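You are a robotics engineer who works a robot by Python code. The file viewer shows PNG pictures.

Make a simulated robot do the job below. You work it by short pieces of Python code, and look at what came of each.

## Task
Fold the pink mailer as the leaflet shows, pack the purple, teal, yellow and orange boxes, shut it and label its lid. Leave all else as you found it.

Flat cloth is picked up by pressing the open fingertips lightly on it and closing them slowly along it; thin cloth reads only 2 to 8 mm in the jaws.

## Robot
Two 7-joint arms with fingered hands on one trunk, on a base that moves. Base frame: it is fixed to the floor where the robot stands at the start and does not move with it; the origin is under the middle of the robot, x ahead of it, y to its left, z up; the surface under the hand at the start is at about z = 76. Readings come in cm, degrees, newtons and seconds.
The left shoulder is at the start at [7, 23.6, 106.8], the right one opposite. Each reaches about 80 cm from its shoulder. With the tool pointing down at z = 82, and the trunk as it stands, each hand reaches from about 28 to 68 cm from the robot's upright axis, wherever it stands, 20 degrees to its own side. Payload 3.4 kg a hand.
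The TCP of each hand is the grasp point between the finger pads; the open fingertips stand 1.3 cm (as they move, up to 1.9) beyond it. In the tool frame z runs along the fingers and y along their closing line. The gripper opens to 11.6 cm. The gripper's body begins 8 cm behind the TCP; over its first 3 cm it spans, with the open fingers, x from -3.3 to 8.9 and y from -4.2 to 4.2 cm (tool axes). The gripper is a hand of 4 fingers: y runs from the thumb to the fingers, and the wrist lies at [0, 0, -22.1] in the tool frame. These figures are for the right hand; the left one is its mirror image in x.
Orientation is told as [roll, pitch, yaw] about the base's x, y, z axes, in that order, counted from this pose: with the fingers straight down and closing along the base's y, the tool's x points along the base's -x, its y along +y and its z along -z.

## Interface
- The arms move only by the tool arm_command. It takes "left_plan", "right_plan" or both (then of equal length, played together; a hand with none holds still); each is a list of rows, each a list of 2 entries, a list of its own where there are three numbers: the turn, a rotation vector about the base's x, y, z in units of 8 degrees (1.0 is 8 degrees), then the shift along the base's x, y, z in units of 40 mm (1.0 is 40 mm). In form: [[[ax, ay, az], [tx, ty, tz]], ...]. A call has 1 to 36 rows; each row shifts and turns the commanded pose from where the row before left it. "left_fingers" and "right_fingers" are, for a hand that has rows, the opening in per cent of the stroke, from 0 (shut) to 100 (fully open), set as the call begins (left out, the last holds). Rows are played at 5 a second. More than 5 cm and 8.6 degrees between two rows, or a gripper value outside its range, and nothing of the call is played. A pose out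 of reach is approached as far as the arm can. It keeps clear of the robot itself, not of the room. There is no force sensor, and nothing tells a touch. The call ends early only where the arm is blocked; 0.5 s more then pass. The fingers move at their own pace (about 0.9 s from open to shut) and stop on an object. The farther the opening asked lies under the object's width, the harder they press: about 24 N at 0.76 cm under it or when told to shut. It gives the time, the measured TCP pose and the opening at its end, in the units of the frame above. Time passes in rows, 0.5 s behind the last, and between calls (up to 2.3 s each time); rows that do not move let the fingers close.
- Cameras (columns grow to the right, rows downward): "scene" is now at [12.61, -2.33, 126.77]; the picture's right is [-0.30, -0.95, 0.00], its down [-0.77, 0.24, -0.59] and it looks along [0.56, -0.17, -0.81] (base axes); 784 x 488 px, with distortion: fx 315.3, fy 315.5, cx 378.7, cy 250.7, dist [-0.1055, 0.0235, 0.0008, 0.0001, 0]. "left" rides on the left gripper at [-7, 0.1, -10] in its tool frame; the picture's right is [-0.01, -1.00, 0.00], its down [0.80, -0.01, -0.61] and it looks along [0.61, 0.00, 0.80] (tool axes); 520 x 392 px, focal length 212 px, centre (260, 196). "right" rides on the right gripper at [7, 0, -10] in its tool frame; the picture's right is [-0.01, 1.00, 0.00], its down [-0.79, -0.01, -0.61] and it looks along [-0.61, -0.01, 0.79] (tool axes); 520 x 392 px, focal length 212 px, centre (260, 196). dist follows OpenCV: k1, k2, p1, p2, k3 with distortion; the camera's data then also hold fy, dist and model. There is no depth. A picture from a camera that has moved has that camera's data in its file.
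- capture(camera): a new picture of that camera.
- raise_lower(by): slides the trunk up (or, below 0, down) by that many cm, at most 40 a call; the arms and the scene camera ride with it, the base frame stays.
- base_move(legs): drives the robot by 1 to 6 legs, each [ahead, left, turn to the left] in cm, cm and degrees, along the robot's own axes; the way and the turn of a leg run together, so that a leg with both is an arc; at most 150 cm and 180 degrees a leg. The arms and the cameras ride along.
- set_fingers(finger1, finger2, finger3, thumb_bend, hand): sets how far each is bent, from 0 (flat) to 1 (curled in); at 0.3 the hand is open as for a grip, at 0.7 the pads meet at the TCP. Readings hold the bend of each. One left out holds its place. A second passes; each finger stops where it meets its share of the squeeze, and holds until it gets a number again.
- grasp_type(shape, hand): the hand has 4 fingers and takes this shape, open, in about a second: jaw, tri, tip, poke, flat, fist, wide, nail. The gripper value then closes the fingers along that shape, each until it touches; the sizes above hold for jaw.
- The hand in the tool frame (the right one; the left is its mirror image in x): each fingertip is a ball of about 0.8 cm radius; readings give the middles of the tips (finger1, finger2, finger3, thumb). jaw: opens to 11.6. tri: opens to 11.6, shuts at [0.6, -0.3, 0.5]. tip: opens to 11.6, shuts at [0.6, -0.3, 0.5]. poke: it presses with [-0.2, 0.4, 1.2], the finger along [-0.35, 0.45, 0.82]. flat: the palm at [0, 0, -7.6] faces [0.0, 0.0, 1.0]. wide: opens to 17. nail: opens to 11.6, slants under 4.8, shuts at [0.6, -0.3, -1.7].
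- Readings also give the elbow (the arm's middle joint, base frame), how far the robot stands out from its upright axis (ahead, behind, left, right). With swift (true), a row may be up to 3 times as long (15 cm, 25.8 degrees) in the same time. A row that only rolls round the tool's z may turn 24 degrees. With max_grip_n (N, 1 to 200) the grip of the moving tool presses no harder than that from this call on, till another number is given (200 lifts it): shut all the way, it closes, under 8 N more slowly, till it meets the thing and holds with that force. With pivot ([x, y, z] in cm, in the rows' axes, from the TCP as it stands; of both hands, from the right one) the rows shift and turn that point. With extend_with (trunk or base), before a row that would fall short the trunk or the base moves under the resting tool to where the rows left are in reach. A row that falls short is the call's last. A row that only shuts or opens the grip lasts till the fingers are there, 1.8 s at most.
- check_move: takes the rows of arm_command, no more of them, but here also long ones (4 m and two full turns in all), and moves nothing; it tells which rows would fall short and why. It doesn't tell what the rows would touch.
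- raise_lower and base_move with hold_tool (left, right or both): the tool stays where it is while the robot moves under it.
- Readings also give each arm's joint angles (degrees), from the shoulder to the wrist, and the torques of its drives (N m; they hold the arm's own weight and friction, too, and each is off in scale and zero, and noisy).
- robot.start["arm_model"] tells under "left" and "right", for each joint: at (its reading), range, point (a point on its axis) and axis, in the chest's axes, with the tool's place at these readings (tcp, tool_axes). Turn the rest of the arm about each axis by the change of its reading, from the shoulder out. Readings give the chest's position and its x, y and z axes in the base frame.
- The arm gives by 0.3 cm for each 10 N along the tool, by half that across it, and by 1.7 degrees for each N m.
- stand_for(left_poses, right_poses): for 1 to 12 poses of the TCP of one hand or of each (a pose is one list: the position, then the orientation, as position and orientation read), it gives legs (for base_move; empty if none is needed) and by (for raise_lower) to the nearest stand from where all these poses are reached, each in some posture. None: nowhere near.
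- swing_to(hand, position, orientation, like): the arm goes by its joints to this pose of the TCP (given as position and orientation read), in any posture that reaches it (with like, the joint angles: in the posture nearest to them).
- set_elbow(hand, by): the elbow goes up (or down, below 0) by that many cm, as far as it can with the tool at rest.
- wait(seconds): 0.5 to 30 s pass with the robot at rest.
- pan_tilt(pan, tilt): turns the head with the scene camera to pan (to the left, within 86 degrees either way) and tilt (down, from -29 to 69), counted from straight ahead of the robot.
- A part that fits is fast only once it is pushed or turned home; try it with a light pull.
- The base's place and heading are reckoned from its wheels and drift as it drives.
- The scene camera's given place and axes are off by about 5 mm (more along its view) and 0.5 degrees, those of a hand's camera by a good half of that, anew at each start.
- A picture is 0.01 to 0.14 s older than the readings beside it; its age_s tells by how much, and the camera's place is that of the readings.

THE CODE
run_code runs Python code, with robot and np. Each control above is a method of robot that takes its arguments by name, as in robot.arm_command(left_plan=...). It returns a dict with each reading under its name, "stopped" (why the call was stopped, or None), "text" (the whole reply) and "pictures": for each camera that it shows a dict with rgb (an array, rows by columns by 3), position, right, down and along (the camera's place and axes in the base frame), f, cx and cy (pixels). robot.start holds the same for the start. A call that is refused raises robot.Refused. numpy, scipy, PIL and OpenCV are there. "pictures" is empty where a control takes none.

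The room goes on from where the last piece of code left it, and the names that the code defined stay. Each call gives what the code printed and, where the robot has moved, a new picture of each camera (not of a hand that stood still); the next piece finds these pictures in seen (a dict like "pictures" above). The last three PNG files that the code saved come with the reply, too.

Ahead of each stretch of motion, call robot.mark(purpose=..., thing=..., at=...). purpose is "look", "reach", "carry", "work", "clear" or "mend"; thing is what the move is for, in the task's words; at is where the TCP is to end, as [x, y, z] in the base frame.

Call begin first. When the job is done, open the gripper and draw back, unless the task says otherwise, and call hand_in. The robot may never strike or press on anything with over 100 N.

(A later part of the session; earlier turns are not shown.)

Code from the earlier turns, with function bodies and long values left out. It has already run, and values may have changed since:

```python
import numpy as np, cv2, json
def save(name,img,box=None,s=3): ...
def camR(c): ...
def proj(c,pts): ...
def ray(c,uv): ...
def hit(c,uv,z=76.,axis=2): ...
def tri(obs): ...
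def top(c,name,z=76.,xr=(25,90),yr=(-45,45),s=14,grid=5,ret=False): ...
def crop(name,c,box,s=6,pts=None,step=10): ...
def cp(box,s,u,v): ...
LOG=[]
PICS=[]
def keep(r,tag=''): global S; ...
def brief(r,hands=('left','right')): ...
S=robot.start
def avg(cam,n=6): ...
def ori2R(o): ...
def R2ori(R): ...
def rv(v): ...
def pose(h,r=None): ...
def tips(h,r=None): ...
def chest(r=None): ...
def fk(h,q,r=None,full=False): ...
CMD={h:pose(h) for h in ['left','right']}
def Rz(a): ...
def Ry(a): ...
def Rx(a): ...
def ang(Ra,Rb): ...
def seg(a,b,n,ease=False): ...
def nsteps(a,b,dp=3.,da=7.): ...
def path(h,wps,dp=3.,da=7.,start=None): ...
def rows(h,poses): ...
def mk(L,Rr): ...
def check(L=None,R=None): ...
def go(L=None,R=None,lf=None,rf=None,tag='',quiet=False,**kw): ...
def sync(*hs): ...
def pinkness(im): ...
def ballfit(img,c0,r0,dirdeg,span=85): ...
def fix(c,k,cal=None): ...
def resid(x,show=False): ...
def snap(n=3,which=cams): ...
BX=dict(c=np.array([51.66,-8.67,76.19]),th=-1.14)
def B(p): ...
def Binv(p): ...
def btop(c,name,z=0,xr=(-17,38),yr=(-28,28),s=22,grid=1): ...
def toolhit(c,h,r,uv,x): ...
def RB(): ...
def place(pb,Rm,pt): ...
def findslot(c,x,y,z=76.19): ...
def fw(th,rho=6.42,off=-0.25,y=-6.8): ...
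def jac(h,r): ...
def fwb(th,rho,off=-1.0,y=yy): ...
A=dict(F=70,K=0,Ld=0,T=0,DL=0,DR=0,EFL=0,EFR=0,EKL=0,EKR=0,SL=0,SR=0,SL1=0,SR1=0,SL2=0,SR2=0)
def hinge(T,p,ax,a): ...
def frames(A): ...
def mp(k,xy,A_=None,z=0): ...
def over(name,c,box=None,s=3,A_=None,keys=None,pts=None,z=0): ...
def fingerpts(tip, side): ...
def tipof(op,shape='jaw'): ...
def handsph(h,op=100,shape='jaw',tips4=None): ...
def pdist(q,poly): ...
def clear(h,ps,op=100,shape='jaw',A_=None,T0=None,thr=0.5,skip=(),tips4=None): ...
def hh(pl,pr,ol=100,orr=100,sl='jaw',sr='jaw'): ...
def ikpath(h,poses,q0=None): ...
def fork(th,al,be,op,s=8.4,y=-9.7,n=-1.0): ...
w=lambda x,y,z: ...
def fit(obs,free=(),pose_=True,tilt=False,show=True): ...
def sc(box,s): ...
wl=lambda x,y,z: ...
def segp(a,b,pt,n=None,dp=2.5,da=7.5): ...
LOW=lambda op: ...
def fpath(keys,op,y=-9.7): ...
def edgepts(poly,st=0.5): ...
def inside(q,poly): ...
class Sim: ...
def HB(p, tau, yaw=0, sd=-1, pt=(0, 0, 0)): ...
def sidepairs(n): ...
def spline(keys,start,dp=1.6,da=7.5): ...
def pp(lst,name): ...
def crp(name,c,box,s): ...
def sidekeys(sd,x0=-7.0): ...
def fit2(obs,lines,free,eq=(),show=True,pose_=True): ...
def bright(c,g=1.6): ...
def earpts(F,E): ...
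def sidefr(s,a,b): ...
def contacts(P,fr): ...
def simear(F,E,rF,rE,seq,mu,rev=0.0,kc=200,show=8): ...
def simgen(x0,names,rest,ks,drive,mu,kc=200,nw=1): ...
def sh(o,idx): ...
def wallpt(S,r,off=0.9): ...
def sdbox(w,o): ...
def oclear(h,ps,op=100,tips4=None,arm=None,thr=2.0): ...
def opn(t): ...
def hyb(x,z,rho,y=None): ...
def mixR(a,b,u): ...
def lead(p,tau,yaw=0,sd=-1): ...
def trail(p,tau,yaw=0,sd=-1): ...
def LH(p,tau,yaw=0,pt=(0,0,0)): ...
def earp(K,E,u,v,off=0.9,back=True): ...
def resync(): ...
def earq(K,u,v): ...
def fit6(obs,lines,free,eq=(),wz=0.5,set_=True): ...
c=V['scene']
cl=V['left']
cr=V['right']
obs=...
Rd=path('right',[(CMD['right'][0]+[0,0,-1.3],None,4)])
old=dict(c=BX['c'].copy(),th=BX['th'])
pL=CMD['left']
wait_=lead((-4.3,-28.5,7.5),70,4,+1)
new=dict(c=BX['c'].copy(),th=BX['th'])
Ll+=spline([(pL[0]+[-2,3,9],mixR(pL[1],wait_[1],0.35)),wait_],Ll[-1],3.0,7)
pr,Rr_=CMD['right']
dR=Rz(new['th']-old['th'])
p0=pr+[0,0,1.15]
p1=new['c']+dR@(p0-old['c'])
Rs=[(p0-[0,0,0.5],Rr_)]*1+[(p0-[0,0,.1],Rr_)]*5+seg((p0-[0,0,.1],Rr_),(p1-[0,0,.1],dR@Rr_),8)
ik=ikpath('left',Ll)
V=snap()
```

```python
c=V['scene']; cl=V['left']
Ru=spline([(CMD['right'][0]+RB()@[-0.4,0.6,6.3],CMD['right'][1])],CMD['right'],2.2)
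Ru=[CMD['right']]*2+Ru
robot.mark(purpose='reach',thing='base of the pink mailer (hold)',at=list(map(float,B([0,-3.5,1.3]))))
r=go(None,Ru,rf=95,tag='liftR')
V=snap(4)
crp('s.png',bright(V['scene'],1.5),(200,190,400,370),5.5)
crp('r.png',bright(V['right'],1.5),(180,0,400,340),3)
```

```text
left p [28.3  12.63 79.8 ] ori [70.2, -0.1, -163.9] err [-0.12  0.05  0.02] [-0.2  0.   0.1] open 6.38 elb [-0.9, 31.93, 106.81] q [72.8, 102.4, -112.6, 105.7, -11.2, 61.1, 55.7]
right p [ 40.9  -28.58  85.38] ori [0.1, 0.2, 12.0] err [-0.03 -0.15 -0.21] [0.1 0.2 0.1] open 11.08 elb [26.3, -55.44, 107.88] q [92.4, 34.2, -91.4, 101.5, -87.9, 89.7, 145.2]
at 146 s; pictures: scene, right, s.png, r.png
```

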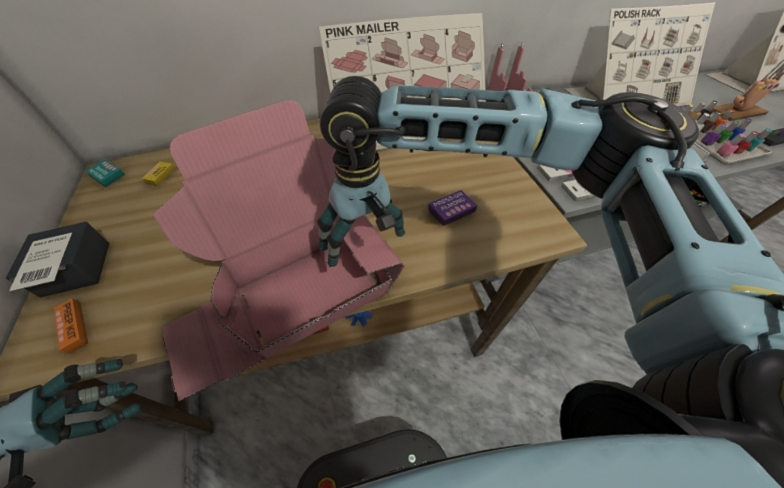

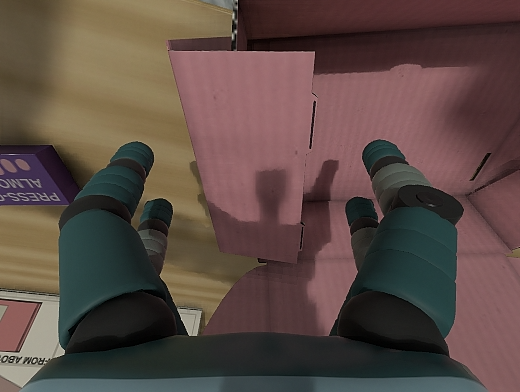

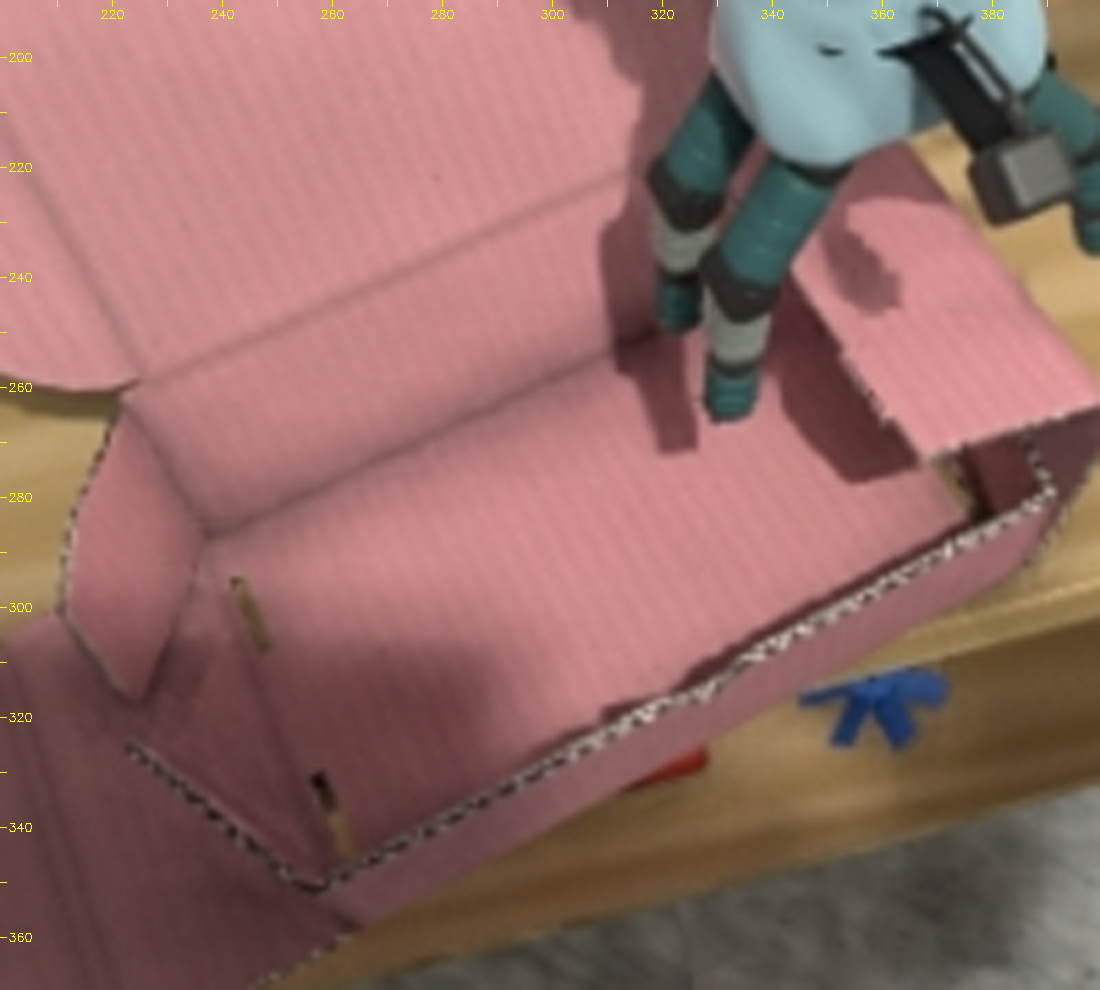

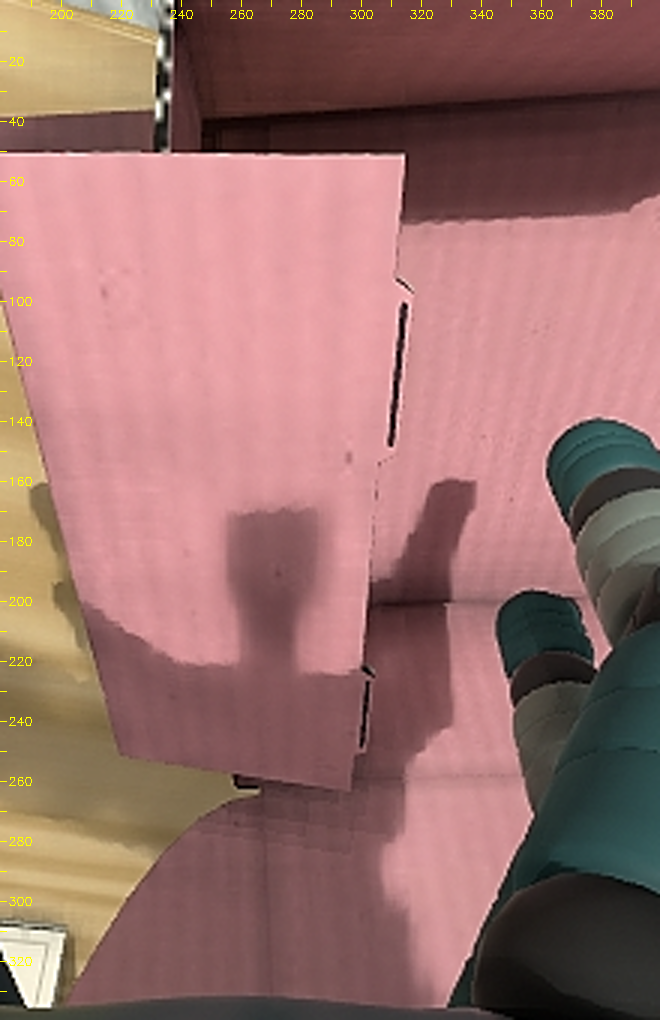

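```python
for tag,r in LOG[-5:]:
    if tag in('pinchR','pressR'): print(tag,'\n',r['text'],'\n')
print(robot.start['text'][:1500])
```

```text
pinchR 
 clock: 137.7
left_position: [37.03, 4.58, 79.39]
left_orientation: [0.0, 3.0, -171.9]
left_opening: 0.11
left_shape: fingers
left_bend: [0.65, 0.72, 0.7, 0.76]
left_fingertips: [[-1.89, 1.45, 0.55], [1.92, 0.58, 0.16], [1.86, -0.91, 0.2], [-1.9, -0.01, 0.09]]
left_joint angles: [78.4, 64.0, -87.6, 120.3, -101.2, 84.4, 155.1]
left_joint torques: [8.15, 0.23, 7.01, 1.2, 0.33, -1.01, -0.02]
left_elbow: [16.83, 28.23, 104.35]
right_position: [42.01, -18.04, 79.46]
right_orientation: [-0.2, 0.1, 11.5]
right_opening: 0.49
right_shape: jaw
right_bend: [0.59, 0.58, 0.77, 0.7]
right_fingertips: [[1.85, 2.52, 0.33], [-1.88, 2.52, 0.39], [-1.88, 0.64, -0.01], [1.88, 0.5, 0.09]]
right_joint angles: [85.5, 13.1, -94.1, 84.6, -94.0, 84.6, 150.4]
right_joint torques: [10.4, -2.34, 7.19, 2.77, 0.5, -0.61, -0.08]
right_elbow: [29.42, -45.77, 104.75]
right joints allow a turn about the tool's z of: [20.0, -320.0]
trunk travel left (down, up): [-57.7, 36.3]
robot x, y, heading: [-4.83, -18.55, 0.1]
stands out: [51.1, 26.3, 53.5, 33.0]
chest position: [-4.41, -18.63, 107.23]
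chest axes: [[1.0, -0.0006, -0.0029], [0.0006, 1.0, -0.001], [0.0029, 0.001, 1.0]]
head pan, tilt: [-17.3, 53.8] 

pressR 
 clock: 139.1
left_position: [37.17, 4.46, 79.45]
left_orientation: [0.0, 3.1, -171.8]
left_opening: 0.16
left_shape: fingers
left_bend: [0.64, 0.72, 0.7, 0.8]
left_fingertips: [[-1.89, 1.6, 0.61], [1.92, 0.58, 0.16], [1.86, -0.91, 0.2], [-1.95, 0.25, -0.12]]
left_joint angles: [78.4, 63.9, -87.7, 120.1, -101.4, 84.2, 154.9]
left_joint torques: [7.78, -1.07, 6.7, 1.3, 0.69, -1.03, 0.04]
left_elbow: [16.83, 28.23, 104.35]
right_position: [41.87, -18.14, 79.29]
right_orientation: [0.8, 0.0, 11.4]
right_opening: 0.67
right_shape: jaw
right_bend: [0.59, 0.58, 0.77, 0.72]
right_fingertips: [[1.85, 2.52, 0.33], [-1.9, 2.63, 0.3], [-1.91, 0.68, 0.0], [1.9, 0.61, 0.01]]
right_joint angles: [84.9, 13.3, -94.0, 84.1, -94.2, 83.8, 149.7]
right_joint torques: [1.09, -3.33, 0.01, 3.22, 0.83, -1.33, -0.07]
right_elbow: [29.5, -46.09, 104.72]
right joints allow a turn about the tool's z of: [20.0, -320.0]
trunk travel left (down, up): [-57.7, 36.3]
robot x, y, heading: [-4.83, -18.55, 0.1]
stands out: [51.1, 26.3, 53.4, 33.2]
chest position: [-4.64, -18.9, 107.27]
chest axes: [[1.0, -0.0008, -0.0007], [0.0008, 1.0, -0.0003], [0.0007, 0.0003, 1.0]]
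head pan, tilt: [-17.3, 53.8] 

clock: 0.0
left_position: [55.43, 12.85, 98.7]
left_orientation: [0.1, 0.1, 0.0]
left_opening: 11.57
left_shape: jaw
left_bend: [0.3, 0.3, 0.3, 0.3]
left_fingertips: [[-1.82, 6.54, 0.48], [1.92, 6.58, 0.48], [1.92, -6.57, 0.51], [-1.82, -6.6, 0.55]]
left_joint angles: [91.4, 20.2, -64.0, 67.3, -99.7, 114.7, -44.8]
left_joint torques: [12.63, 0.04, 4.78, 0.71, 0.01, -0.05, 0.07]
left_elbow: [33.44, 30.71, 108.6]
right_position: [49.27, -28.42, 97.57]
right_orientation: [0.0, 0.1, 0.0]
right_opening: 11.58
right_shape: jaw
right_bend: [0.3, 0.3, 0.3, 0.3]
right_fingertips: [[1.87, 6.71, 0.48], [-1.86, 6.63, 0.47], [-1.87, -6.66, 0.49], [1.91, -6.57, 0.55]]
right_joint angles: [86.6, 51.9, -62.0, 92.1, -91.4, 115.2, 129.3]
right_joint torques: [9.71, 0.42, 5.94, 1.95, 0.0, 0.15, -0.04]
right_elbow: [25.85, -43.7, 107.17]
trunk travel left (down, up): [-57.5, 36.5]
robot x, y, heading: [0.17, -0.16, 0.2]
stands out: [65.0, 26.3, 38.3, 51.0]
chest position: [0.4, -0.01, 106.87]
chest axes: [[1.0, 0.0, -0.0033], [0.0, 1.0, 0.0007], [0.0033, -0.0007, 1.0]]
head pan, tilt: [-17.3, 53.8]
at 146 s; pictures: none, as the robot has not moved
```

```python
crp('r.png',bright(V['right'],1.4),(290,80,335,165),12)
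P9=[v for s_,v in PICS if abs(s_['clock']-127)<1][-1]
crp('r2.png',bright(P9['right'],1.6),(305,105,350,185),12)
P8=[v for s_,v in PICS if abs(s_['clock']-132)<1][-1]
crp('l.png',bright(P8['left'],1.3),(420,80,520,215),8)
```

```text
at 146 s; pictures: r.png, r2.png, l.png
```

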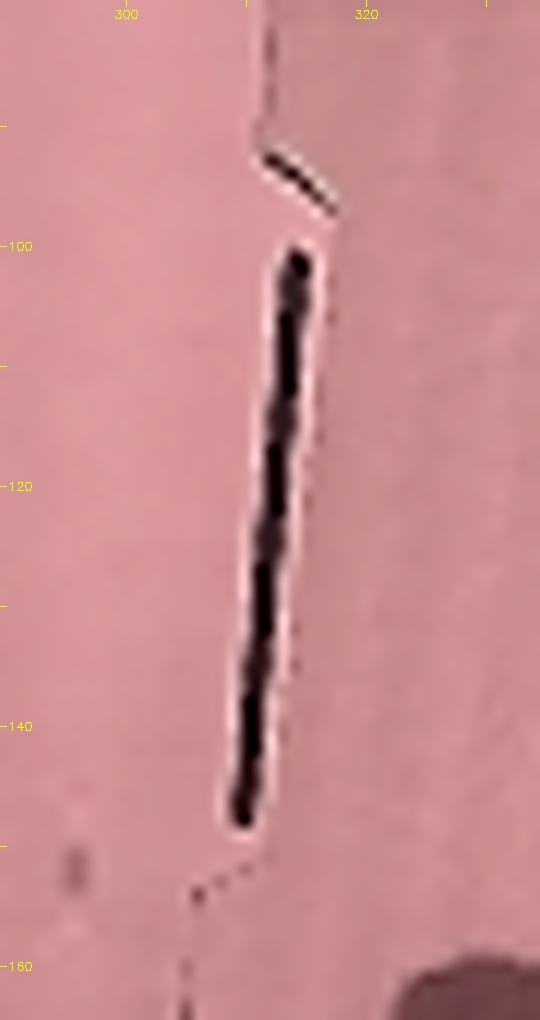

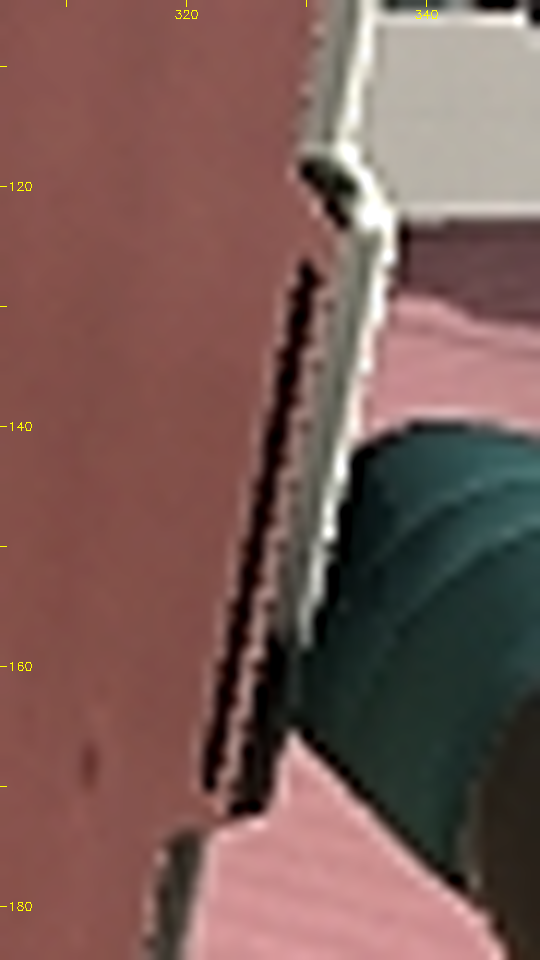

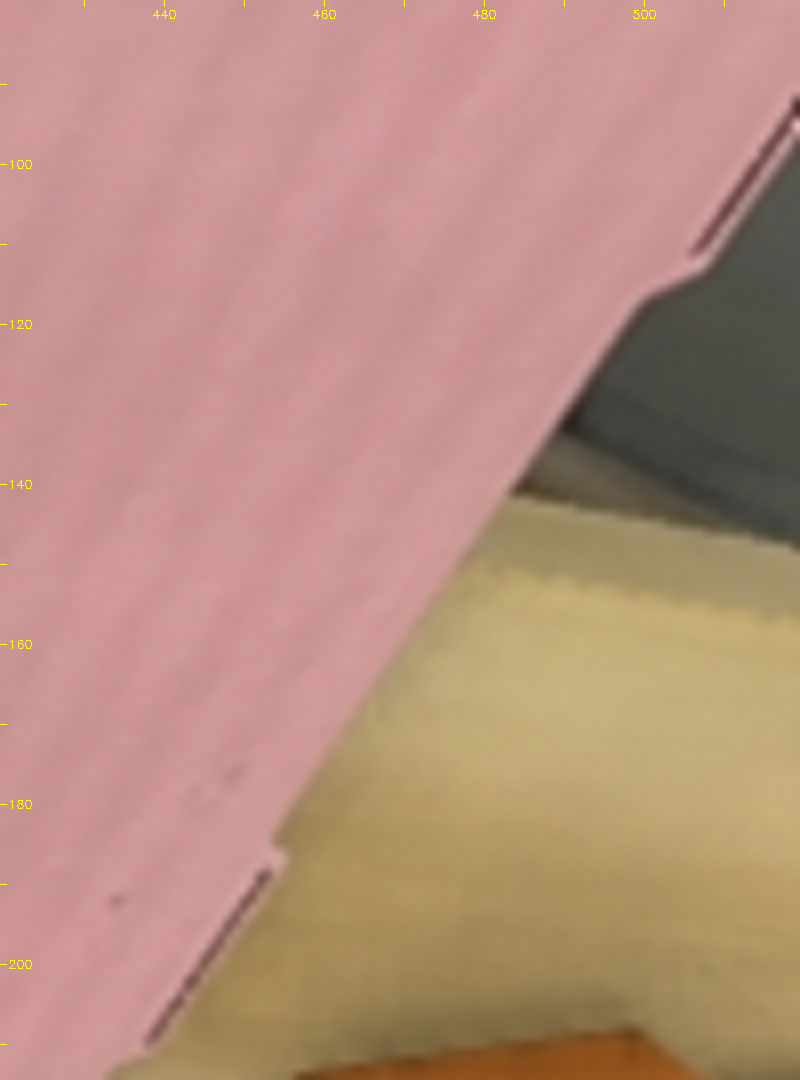

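```python
c=V['scene']; cl=V['left']; cr=V['right']
A.update(F=75,K=78,SR=62,SR1=48,SR2=48,EFR=78,EKR=78)
obs=[(c,(245,302),'base',(4.05,11.2)),(c,(260.5,338),'base',(-4.05,11.2)),(c,(257,351.5),'F',(-14.5,11.55,-.1)),(c,(391,279.5),'F',(-14.5,-11.55,-.1)),(c,(222,262),'K',(14.45,11.55,-.1)),(c,(237,287.5),'base',(7.6,11.55)),
(c,(222.5,325),'EFL',(-12.8,18.7,-.1)),(c,(210.5,301),'EKL',(12.8,18.7,-.1)),(c,(224,317),'EKL',(8.15,18.55,-.1)),(c,(368,273.5),'SR2',(-7.15,-26.1,-.1)),(c,(386,293),'SR',(-7.8,-11.78,-.19)),
(cr,(314.5,51.5),'SR2',(-7.15,-26.1,-.19)),(cr,(296.5,263),'SR2',(7.15,-26.1,-.19)),(cr,(169,51),'SR2',(-7.4,-19.35,-.19)),(cr,(219,251.5),'SR2',(7.4,-19.35,-.19)),(cr,(167,40),'SR',(-7.8,-18.75,-.19)),(cr,(480,166),'base',(4.05,11.2)),
(c,(153,215),'DL',(26.7,16.8)),(c,(178,400.5),'SL2',(-7.15,26.1))]
x=fit6(obs,[(cr,(330,200),'base',(7.56,11),(7.56,-11)),(cr,(330,258),'K',(14.5,11),(14.5,-11)),(cr,(330,34),'base',(-7.56,11),(-7.56,-11)),(cr,(234,20),'EFR',(-14.3,-11.55,-.1),(-14,-16.3,-.1))],('F','K','Ld','SR','SR1','SR2','EFL','EKL','EFR'),eq=[('SR1','SR2',0.2)],wz=3)
over('r.png',bright(cr,1.3),None,2); over('l.png',bright(cl,1.4),(100,0,330,260),4)
```

```text
pose [ 39.16 -17.71  14.3 ] dz,rx,ry [-0.16  0.06  0.06] {'F': 77.2, 'K': 77.4, 'Ld': -6.3, 'SR': 62.0, 'SR1': 50.1, 'SR2': 52.7, 'EFL': 64.2, 'EKL': 58.7, 'EFR': 82.5} res [0.7 0.4 1.1 0.3 0.3 0.6 0.5 0.4 0.3 0.8 1.1 0.6 0.3 0.2 2.  1.5 0.8 1.2
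 0.5] [-0.1 -0.7 -0.  -0. ]
at 146 s; pictures: r.png, l.png
```

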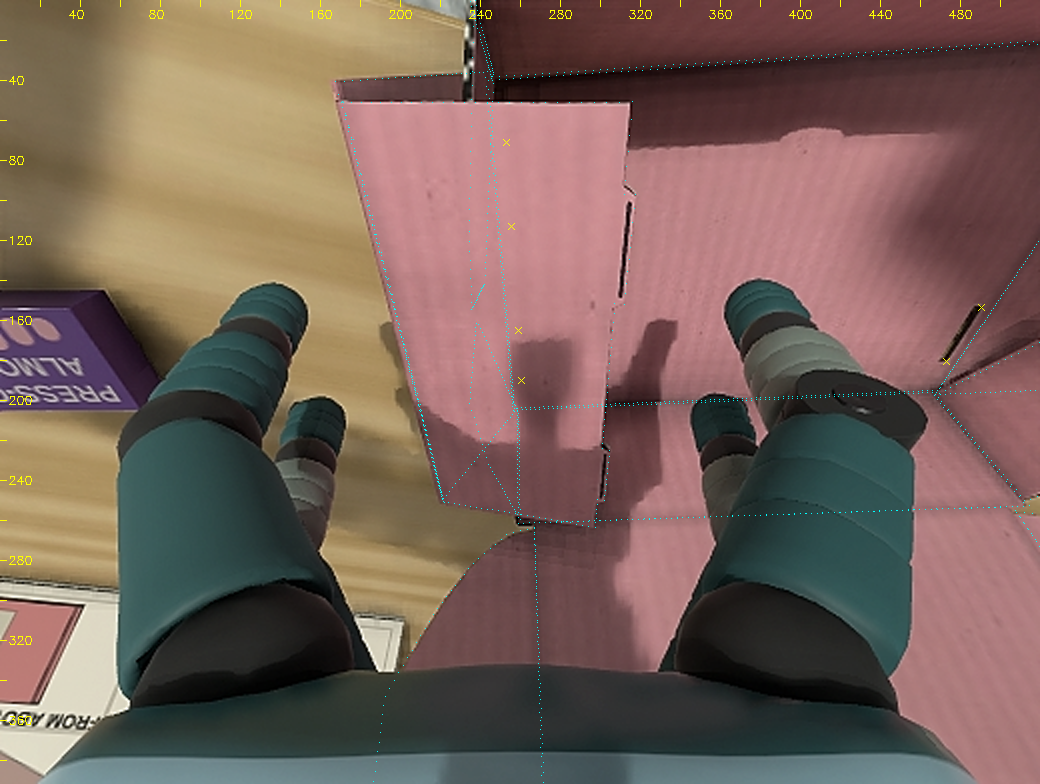

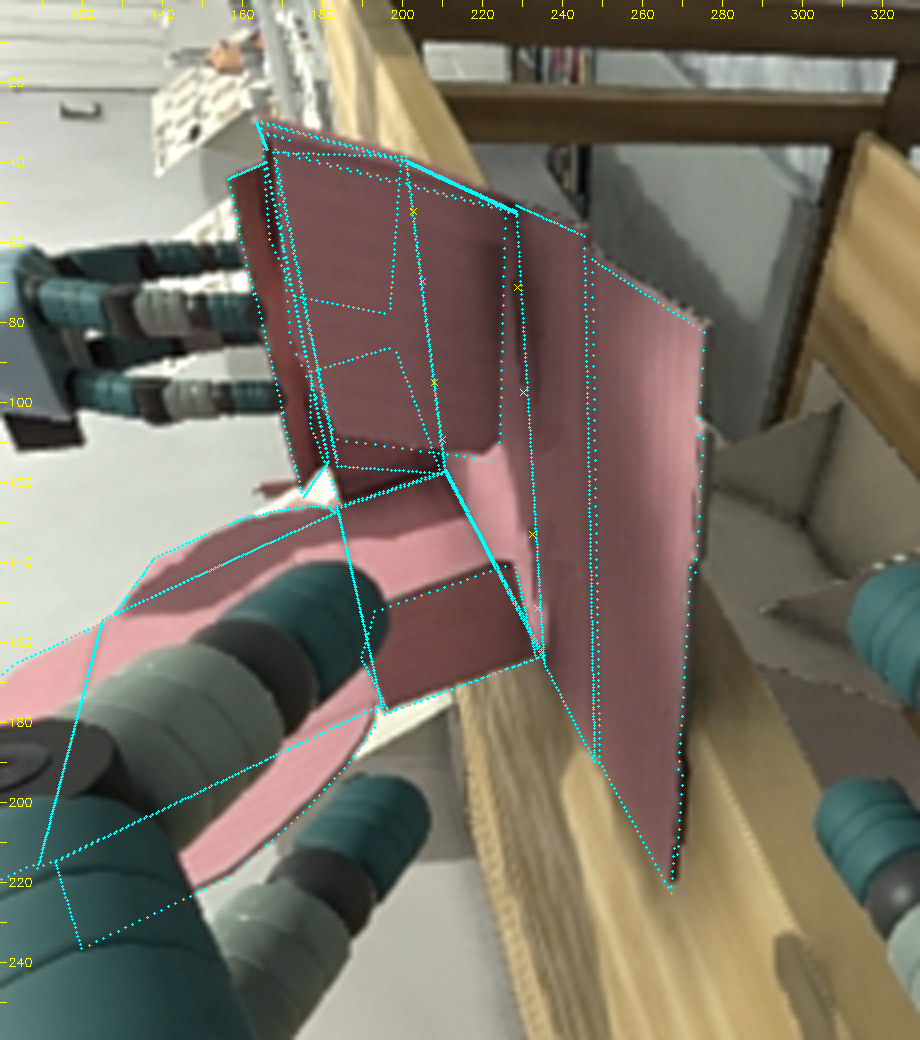

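```python
def seqp(pts,n=14):
    out=[]
    for a,b in zip(pts[:-1],pts[1:]): out+=[dict(S=a[0]+(b[0]-a[0])*u,P=a[1]+(b[1]-a[1])*u) for u in np.linspace(0,1,n+1)[1:]]
    return out
for name,pts in (('raise first',[(62,103),(90,95),(90,130),(90,165)]),('with',[(62,103),(76,110),(88,130),(90,165)]),('roof first',[(62,103),(68,125),(80,145),(90,165)])):
    for mu in (0.3,0.5,0.8):
        o,st,rs=simgen(dict(F=77,E=82,S=62,P=103),['F','E'],dict(F=66,E=78,S=62,P=103),dict(F=.6,E=.2,S=0,P=0),seqp(pts),mu,kc=100)
        print(name,mu,sh(o,[6,13,20,27,34,41]),'max',o[:,4].max().round(0))
```

```text
raise first 0.3 F76 E99 S76 P99 N2.1 | F77 E93 S90 P95 N2.5 | F78 E93 S90 P112 N7.8 | F79 E93 S90 P130 N9.4 | F80 E93 S90 P147 N8.8 | F82 E93 S90 P165 N6.6 max 9.0
raise first 0.5 F76 E100 S76 P99 N1.6 | F78 E113 S90 P95 N3.1 | F83 E110 S90 P112 N26.8 | F80 E93 S90 P130 N4.3 | F80 E93 S90 P147 N10.0 | F81 E93 S90 P165 N19.5 max 31.0
raise first 0.8 F76 E100 S76 P99 N1.2 | F79 E118 S90 P95 N2.2 | F79 E119 S90 P112 N183.6 | F80 E122 S90 P130 N89.7 | F79 E112 S90 P147 N18.0 | F79 E109 S90 P165 N87.9 max 184.0
with 0.3 F79 E94 S69 P106 N5.9 | F83 E92 S76 P110 N2.8 | F83 E88 S82 P120 N2.7 | F80 E90 S88 P130 N2.6 | F81 E92 S89 P147 N7.3 | F82 E93 S90 P165 N6.6 max 8.0
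with 0.5 F77 E93 S69 P106 N20.9 | F78 E104 S76 P110 N57.3 | F87 E110 S82 P120 N85.6 | F80 E90 S88 P130 N2.2 | F80 E92 S89 P147 N8.4 | F81 E93 S90 P165 N17.0 max 116.0
with 0.8 F76 E92 S69 P106 N23.1 | F77 E103 S76 P110 N70.1 | F81 E112 S82 P120 N172.5 | F84 E122 S88 P130 N27.6 | F83 E111 S89 P147 N24.7 | F83 E109 S90 P165 N139.7 max 193.0
roof first 0.3 F85 E89 S65 P114 N5.9 | F89 E90 S68 P125 N91.3 | F89 E87 S74 P135 N139.4 | F89 E87 S80 P145 N107.9 | F89 E88 S85 P155 N24.7 | F83 E93 S90 P165 N3.5 max 140.0
roof first 0.5 F81 E89 S65 P114 N46.0 | F84 E93 S68 P125 N204.5 | F89 E88 S74 P135 N136.1 | F89 E88 S80 P145 N103.4 | F89 E89 S85 P155 N21.6 | F83 E93 S90 P165 N3.4 max 205.0
roof first 0.8 F77 E87 S65 P114 N114.5 | F77 E92 S68 P125 N145.8 | F77 E93 S74 P135 N65.1 | F64 E84 S80 P145 N0.3 | F64 E87 S85 P155 N0.3 | F64 E89 S90 P165 N0.3 max 232.0
at 146 s; pictures: none, as the robot has not moved
```

```python
A['EKR']=82
tR=trail((0,-15.9,4.9),52,0)
Ra=spline([(B([0,-14.5,11.5]),mixR(CMD['right'][1],tR[1],0.35)),trail((0,-16.9,7.5),48,0),tR],CMD['right'],3,7.5)
tL=LH((0.15,11.2,2.9),0,0)
La=spline([(B([-3,24,9]),mixR(CMD['left'][1],tL[1],0.35)),(B([-0.8,15,12.5]),mixR(CMD['left'][1],tL[1],0.82)),LH((0.1,11.6,9.3),0,0),tL],CMD['left'],3.3,8)
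for ps in Ra: print('R',Binv(ps[0]).round(1),clear('right',ps,62,thr=0.8),oclear('right',ps,62))
ik=ikpath('left',La)
for ps,(q,el,wr,e) in zip(La,ik): print('L',Binv(ps[0]).round(1),q[4:].round(0),el.round(0),clear('left',ps,92,thr=0.8),oclear('left',ps,92,arm=(el,wr)))
check(La,Ra)
```

```text
R [ -0.6 -12.   10.1]  
R [ -0.3 -13.3  10.8]  
R [  0.  -14.5  11.5]  
R [  0.  -15.1  10.7]  
R [  0.  -15.6  10. ]  
R [  0.  -16.2   9.2]  
R [  0.  -16.7   8.4]  
R [  0.  -15.8   5.8]  
L [-2.9 30.   4.9] [-21.  54.  68.] [ -2.  32. 107.]  
L [-3.  28.   6.3] [-32.  50.  82.] [ -2.  32. 108.]  
L [-3.  26.   7.6] [-43.  48.  97.] [ -2.  32. 108.]  
L [-3. 24.  9.] [-54.  48. 114.] [ -1.  32. 108.]  
L [-2.6 22.2  9.7] [-65.  53. 131.] [  2.  32. 108.]  
L [-2.1 20.4 10.4] [-74.  60. 145.] [  5.  32. 107.]  
L [-1.7 18.6 11.1] [-81.  70. 156.] [ 10.  31. 105.]  
L [-1.2 16.8 11.8] [-85.  80. 164.] [ 14.  30. 105.]  
L [-0.8 15.  12.5] [-87.  89. 170.] [ 18.  27. 104.]  
L [-0.4 13.3 10.9] [-91.  94. 174.] [ 22.  24. 104.]  
L [ 0.1 11.6  9.3] [-94.  98. 176.] [ 24.  21. 104.]  
L [ 0.1 11.4  6.1] [-98.  95. 175.] [ 24.  21. 102.]  
L [ 0.2 11.2  2.9] [-102.   91.  175.] [ 24.  21. 101.] EKL/f3prox_0.5 EKL/f3mid_0.4 
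every row is in reach
left fingertips at the last pose, as now bent (base frame): [[35.6, -11.2, 78.7], [39.3, -10.2, 78.7], [37.3, -2.5, 78.6], [33.7, -3.4, 78.7]]
right fingertips at the last pose, as now bent (base frame): [[40.2, -29.4, 86.7], [43.9, -28.4, 86.7], [45.8, -35.9, 76.7], [42.1, -36.9, 76.7]]
at 146 s; pictures: scene
```

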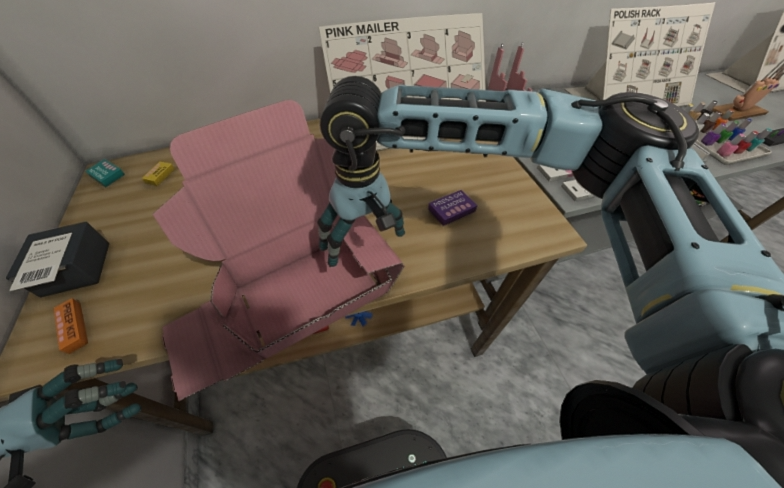

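```python
tL=LH((0.2,11.5,2.9),0,-7)
La=spline([(B([-3,24,9]),mixR(CMD['left'][1],tL[1],0.35)),(B([-0.8,15,12.5]),mixR(CMD['left'][1],tL[1],0.82)),LH((0.2,11.9,9.3),0,-7),tL],CMD['left'],3.3,8)
print([clear('left',ps,96,thr=0.5) for ps in La[-3:]])
robot.mark(purpose='mend',thing='right inner wall of the pink mailer',at=list(map(float,tR[0])))
r=go(La,Ra,lf=96,rf=62,tag='regrip')
r=keep(robot.set_fingers(finger1=0.45,finger2=0.45,finger3=0.7,thumb_bend=0.7,hand='right'),'setf')
print(Binv(tips('right')).round(2),Binv(tips('left')).round(2))
V=snap()
over('l.png',bright(V['left'],1.5),None,2); over('r.png',bright(V['right'],1.3),None,2); over('s.png',V['scene'],(130,100,430,400),3.5)
```

```text
['', '', 'EKL/f3prox_0.0 EKL/f3mid_-0.0']
left p [36.34 -6.59 79.1 ] ori [0.1, -0.1, -172.8] err [-0.18 -0.07 -0.04] [-0.1  0.1 -0.1] open 11.12 elb [23.87, 21.49, 103.42] q [81.8, 43.3, -90.5, 114.8, -98.1, 86.8, 169.0]
right p [ 43.14 -33.1   82.  ] ori [52.1, 0.1, 14.4] err [ 0.07 -0.08 -0.08] [0.1 0.1 0.1] open 7.27 elb [19.82, -62.79, 99.95] q [66.8, 52.9, -76.3, 84.3, -51.1, 73.3, 94.8]
[[ -1.87 -12.82   8.99]
 [  1.94 -12.78   8.98]
 [  1.91 -16.17   4.81]
 [ -1.77 -15.99   4.85]] [[-2.72  5.37  2.36]
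 [ 1.08  4.85  2.38]
 [ 2.74 17.58  2.3 ]
 [-1.09 18.07  2.46]]
at 152 s; pictures: scene, right, left, l.png, r.png, s.png
```

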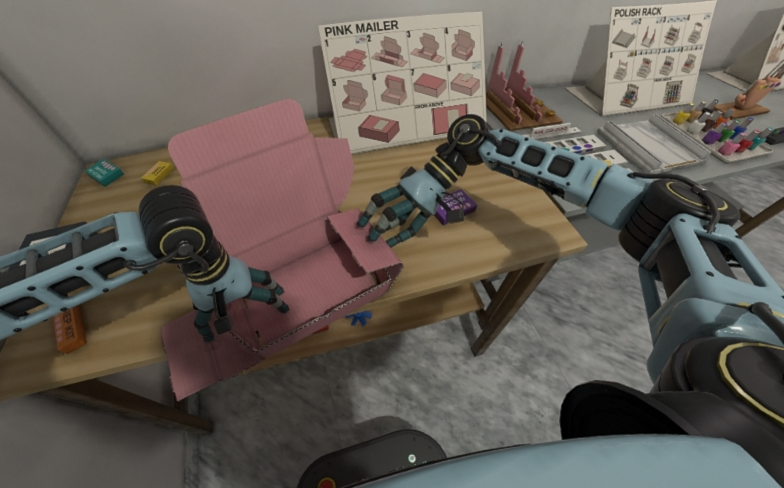

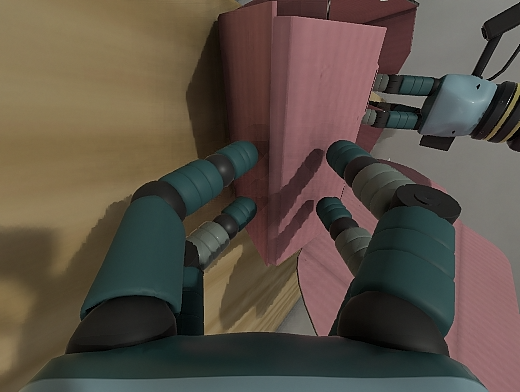

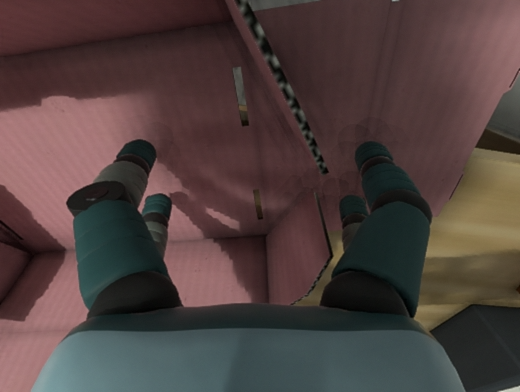

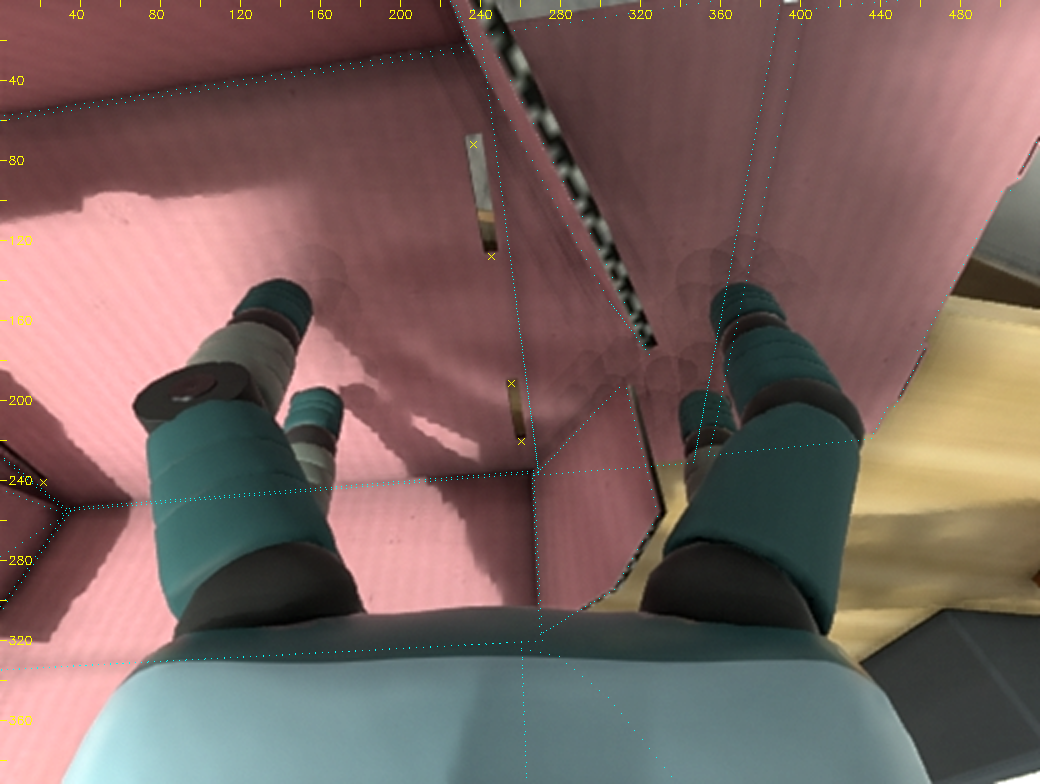

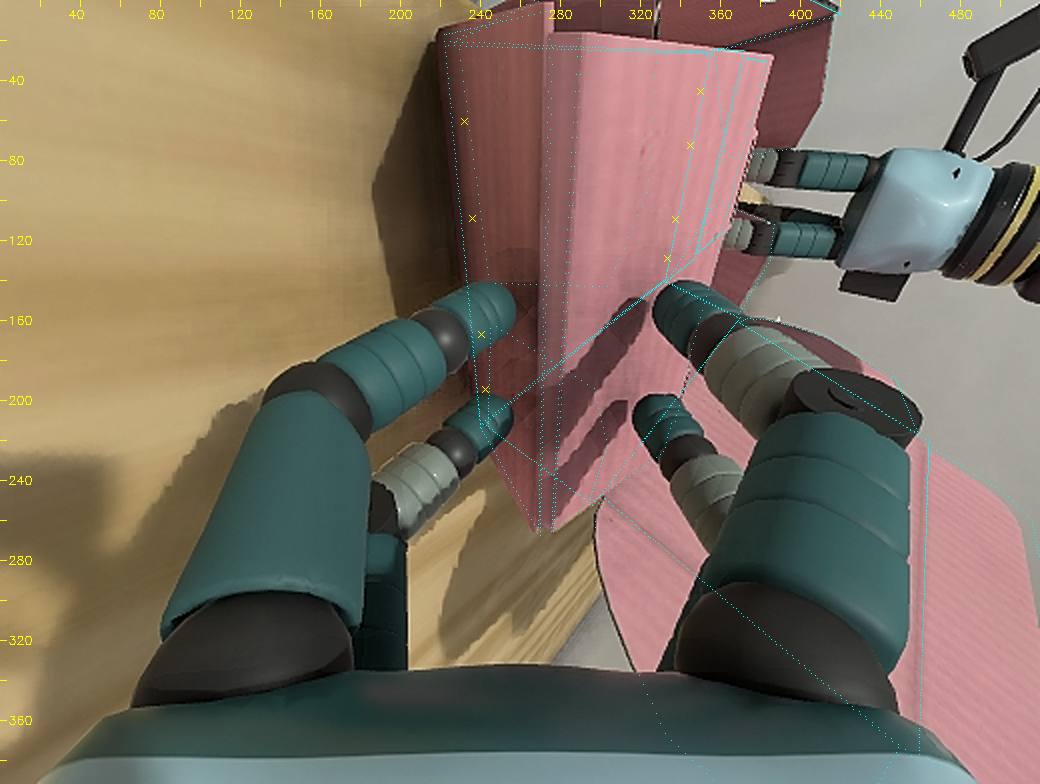

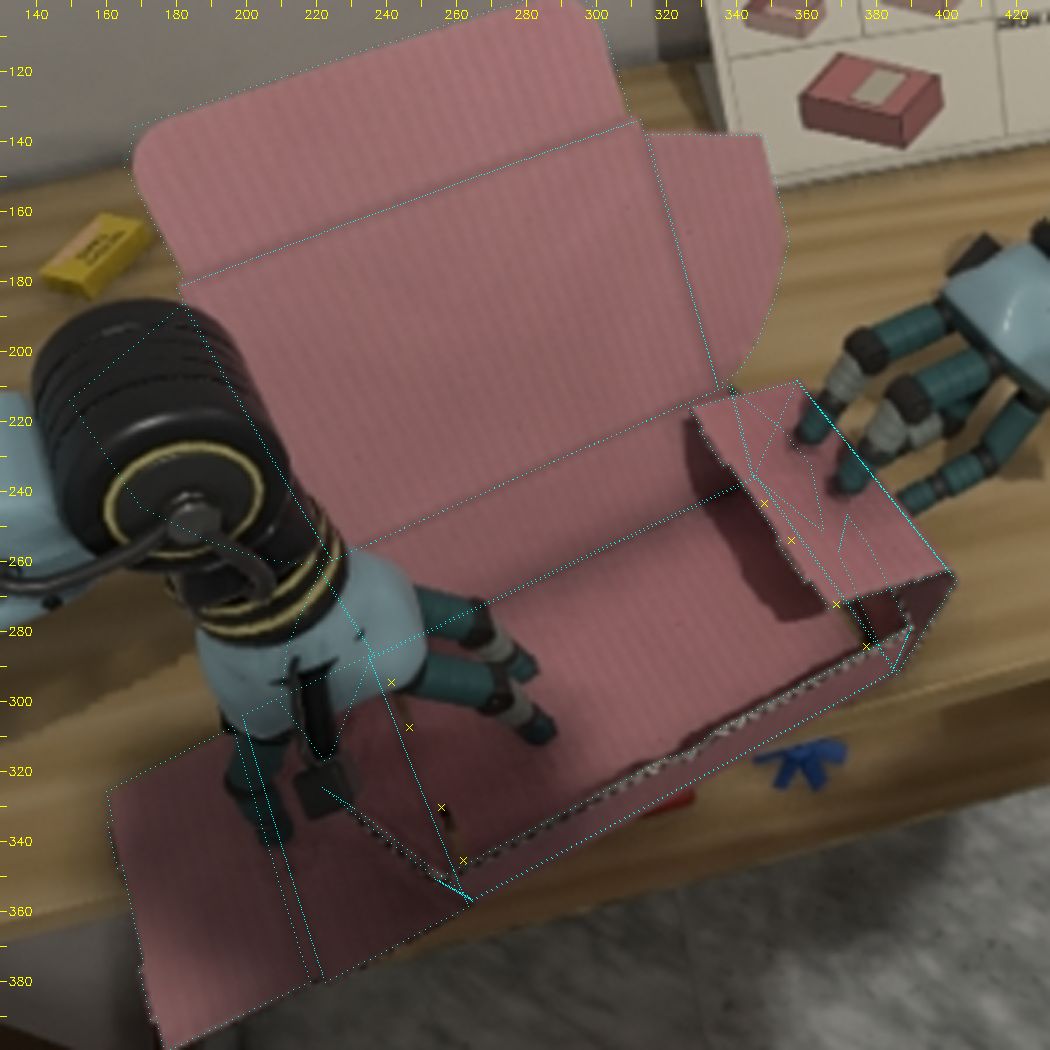

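```python
robot.mark(purpose='mend',thing='left ears of the pink mailer',at=list(map(float,LH((0,11.0,3.6),0,-7)[0])))
r=go(spline([LH((0.0,11.5,2.85),0,-7)],CMD['left']),None,lf=80,quiet=True)
print(Binv(tips('left')).round(2))
L2=[CMD['left'],LH((0.05,11.4,3.2),0,-7),LH((0.15,11.2,3.9),0,-7),LH((0.2,11.1,4.1),0,-7)]
r=go(L2,None,lf=0,tag='pinch ears')
print(Binv(tips('left')).round(2),S['left_bend'])
A.update(EFL=92,EKL=95)
V=snap()
over('l.png',bright(V['left'],1.5),None,2); over('s.png',V['scene'],(130,100,430,400),3.5)
```

```text
[[-2.62  6.39  2.42]
 [ 1.14  5.82  2.4 ]
 [ 2.51 16.66  2.44]
 [-1.31 17.03  2.35]]
left p [36.5  -6.92 80.37] ori [0.1, -0.1, -172.8] err [-0.12 -0.02  0.03] [-0.1  0.1 -0.1] open 2.18 elb [24.06, 20.89, 103.85] q [82.7, 42.7, -89.5, 114.6, -96.8, 88.1, 169.2]
right p [ 43.17 -33.15  82.02] ori [52.1, 0.1, 14.4] err [ 0.1  -0.13 -0.06] [0.1 0.1 0.1] open 3.75 elb [19.82, -62.79, 99.95] q [66.8, 52.9, -76.3, 84.2, -51.1, 73.4, 94.7]
[[-2.06  9.3   3.68]
 [ 1.71  8.62  3.62]
 [ 2.27 13.22  3.67]
 [-1.56 13.07  3.68]] [0.61, 0.59, 0.59, 0.65]
at 156 s; pictures: scene, left, l.png, s.png
```

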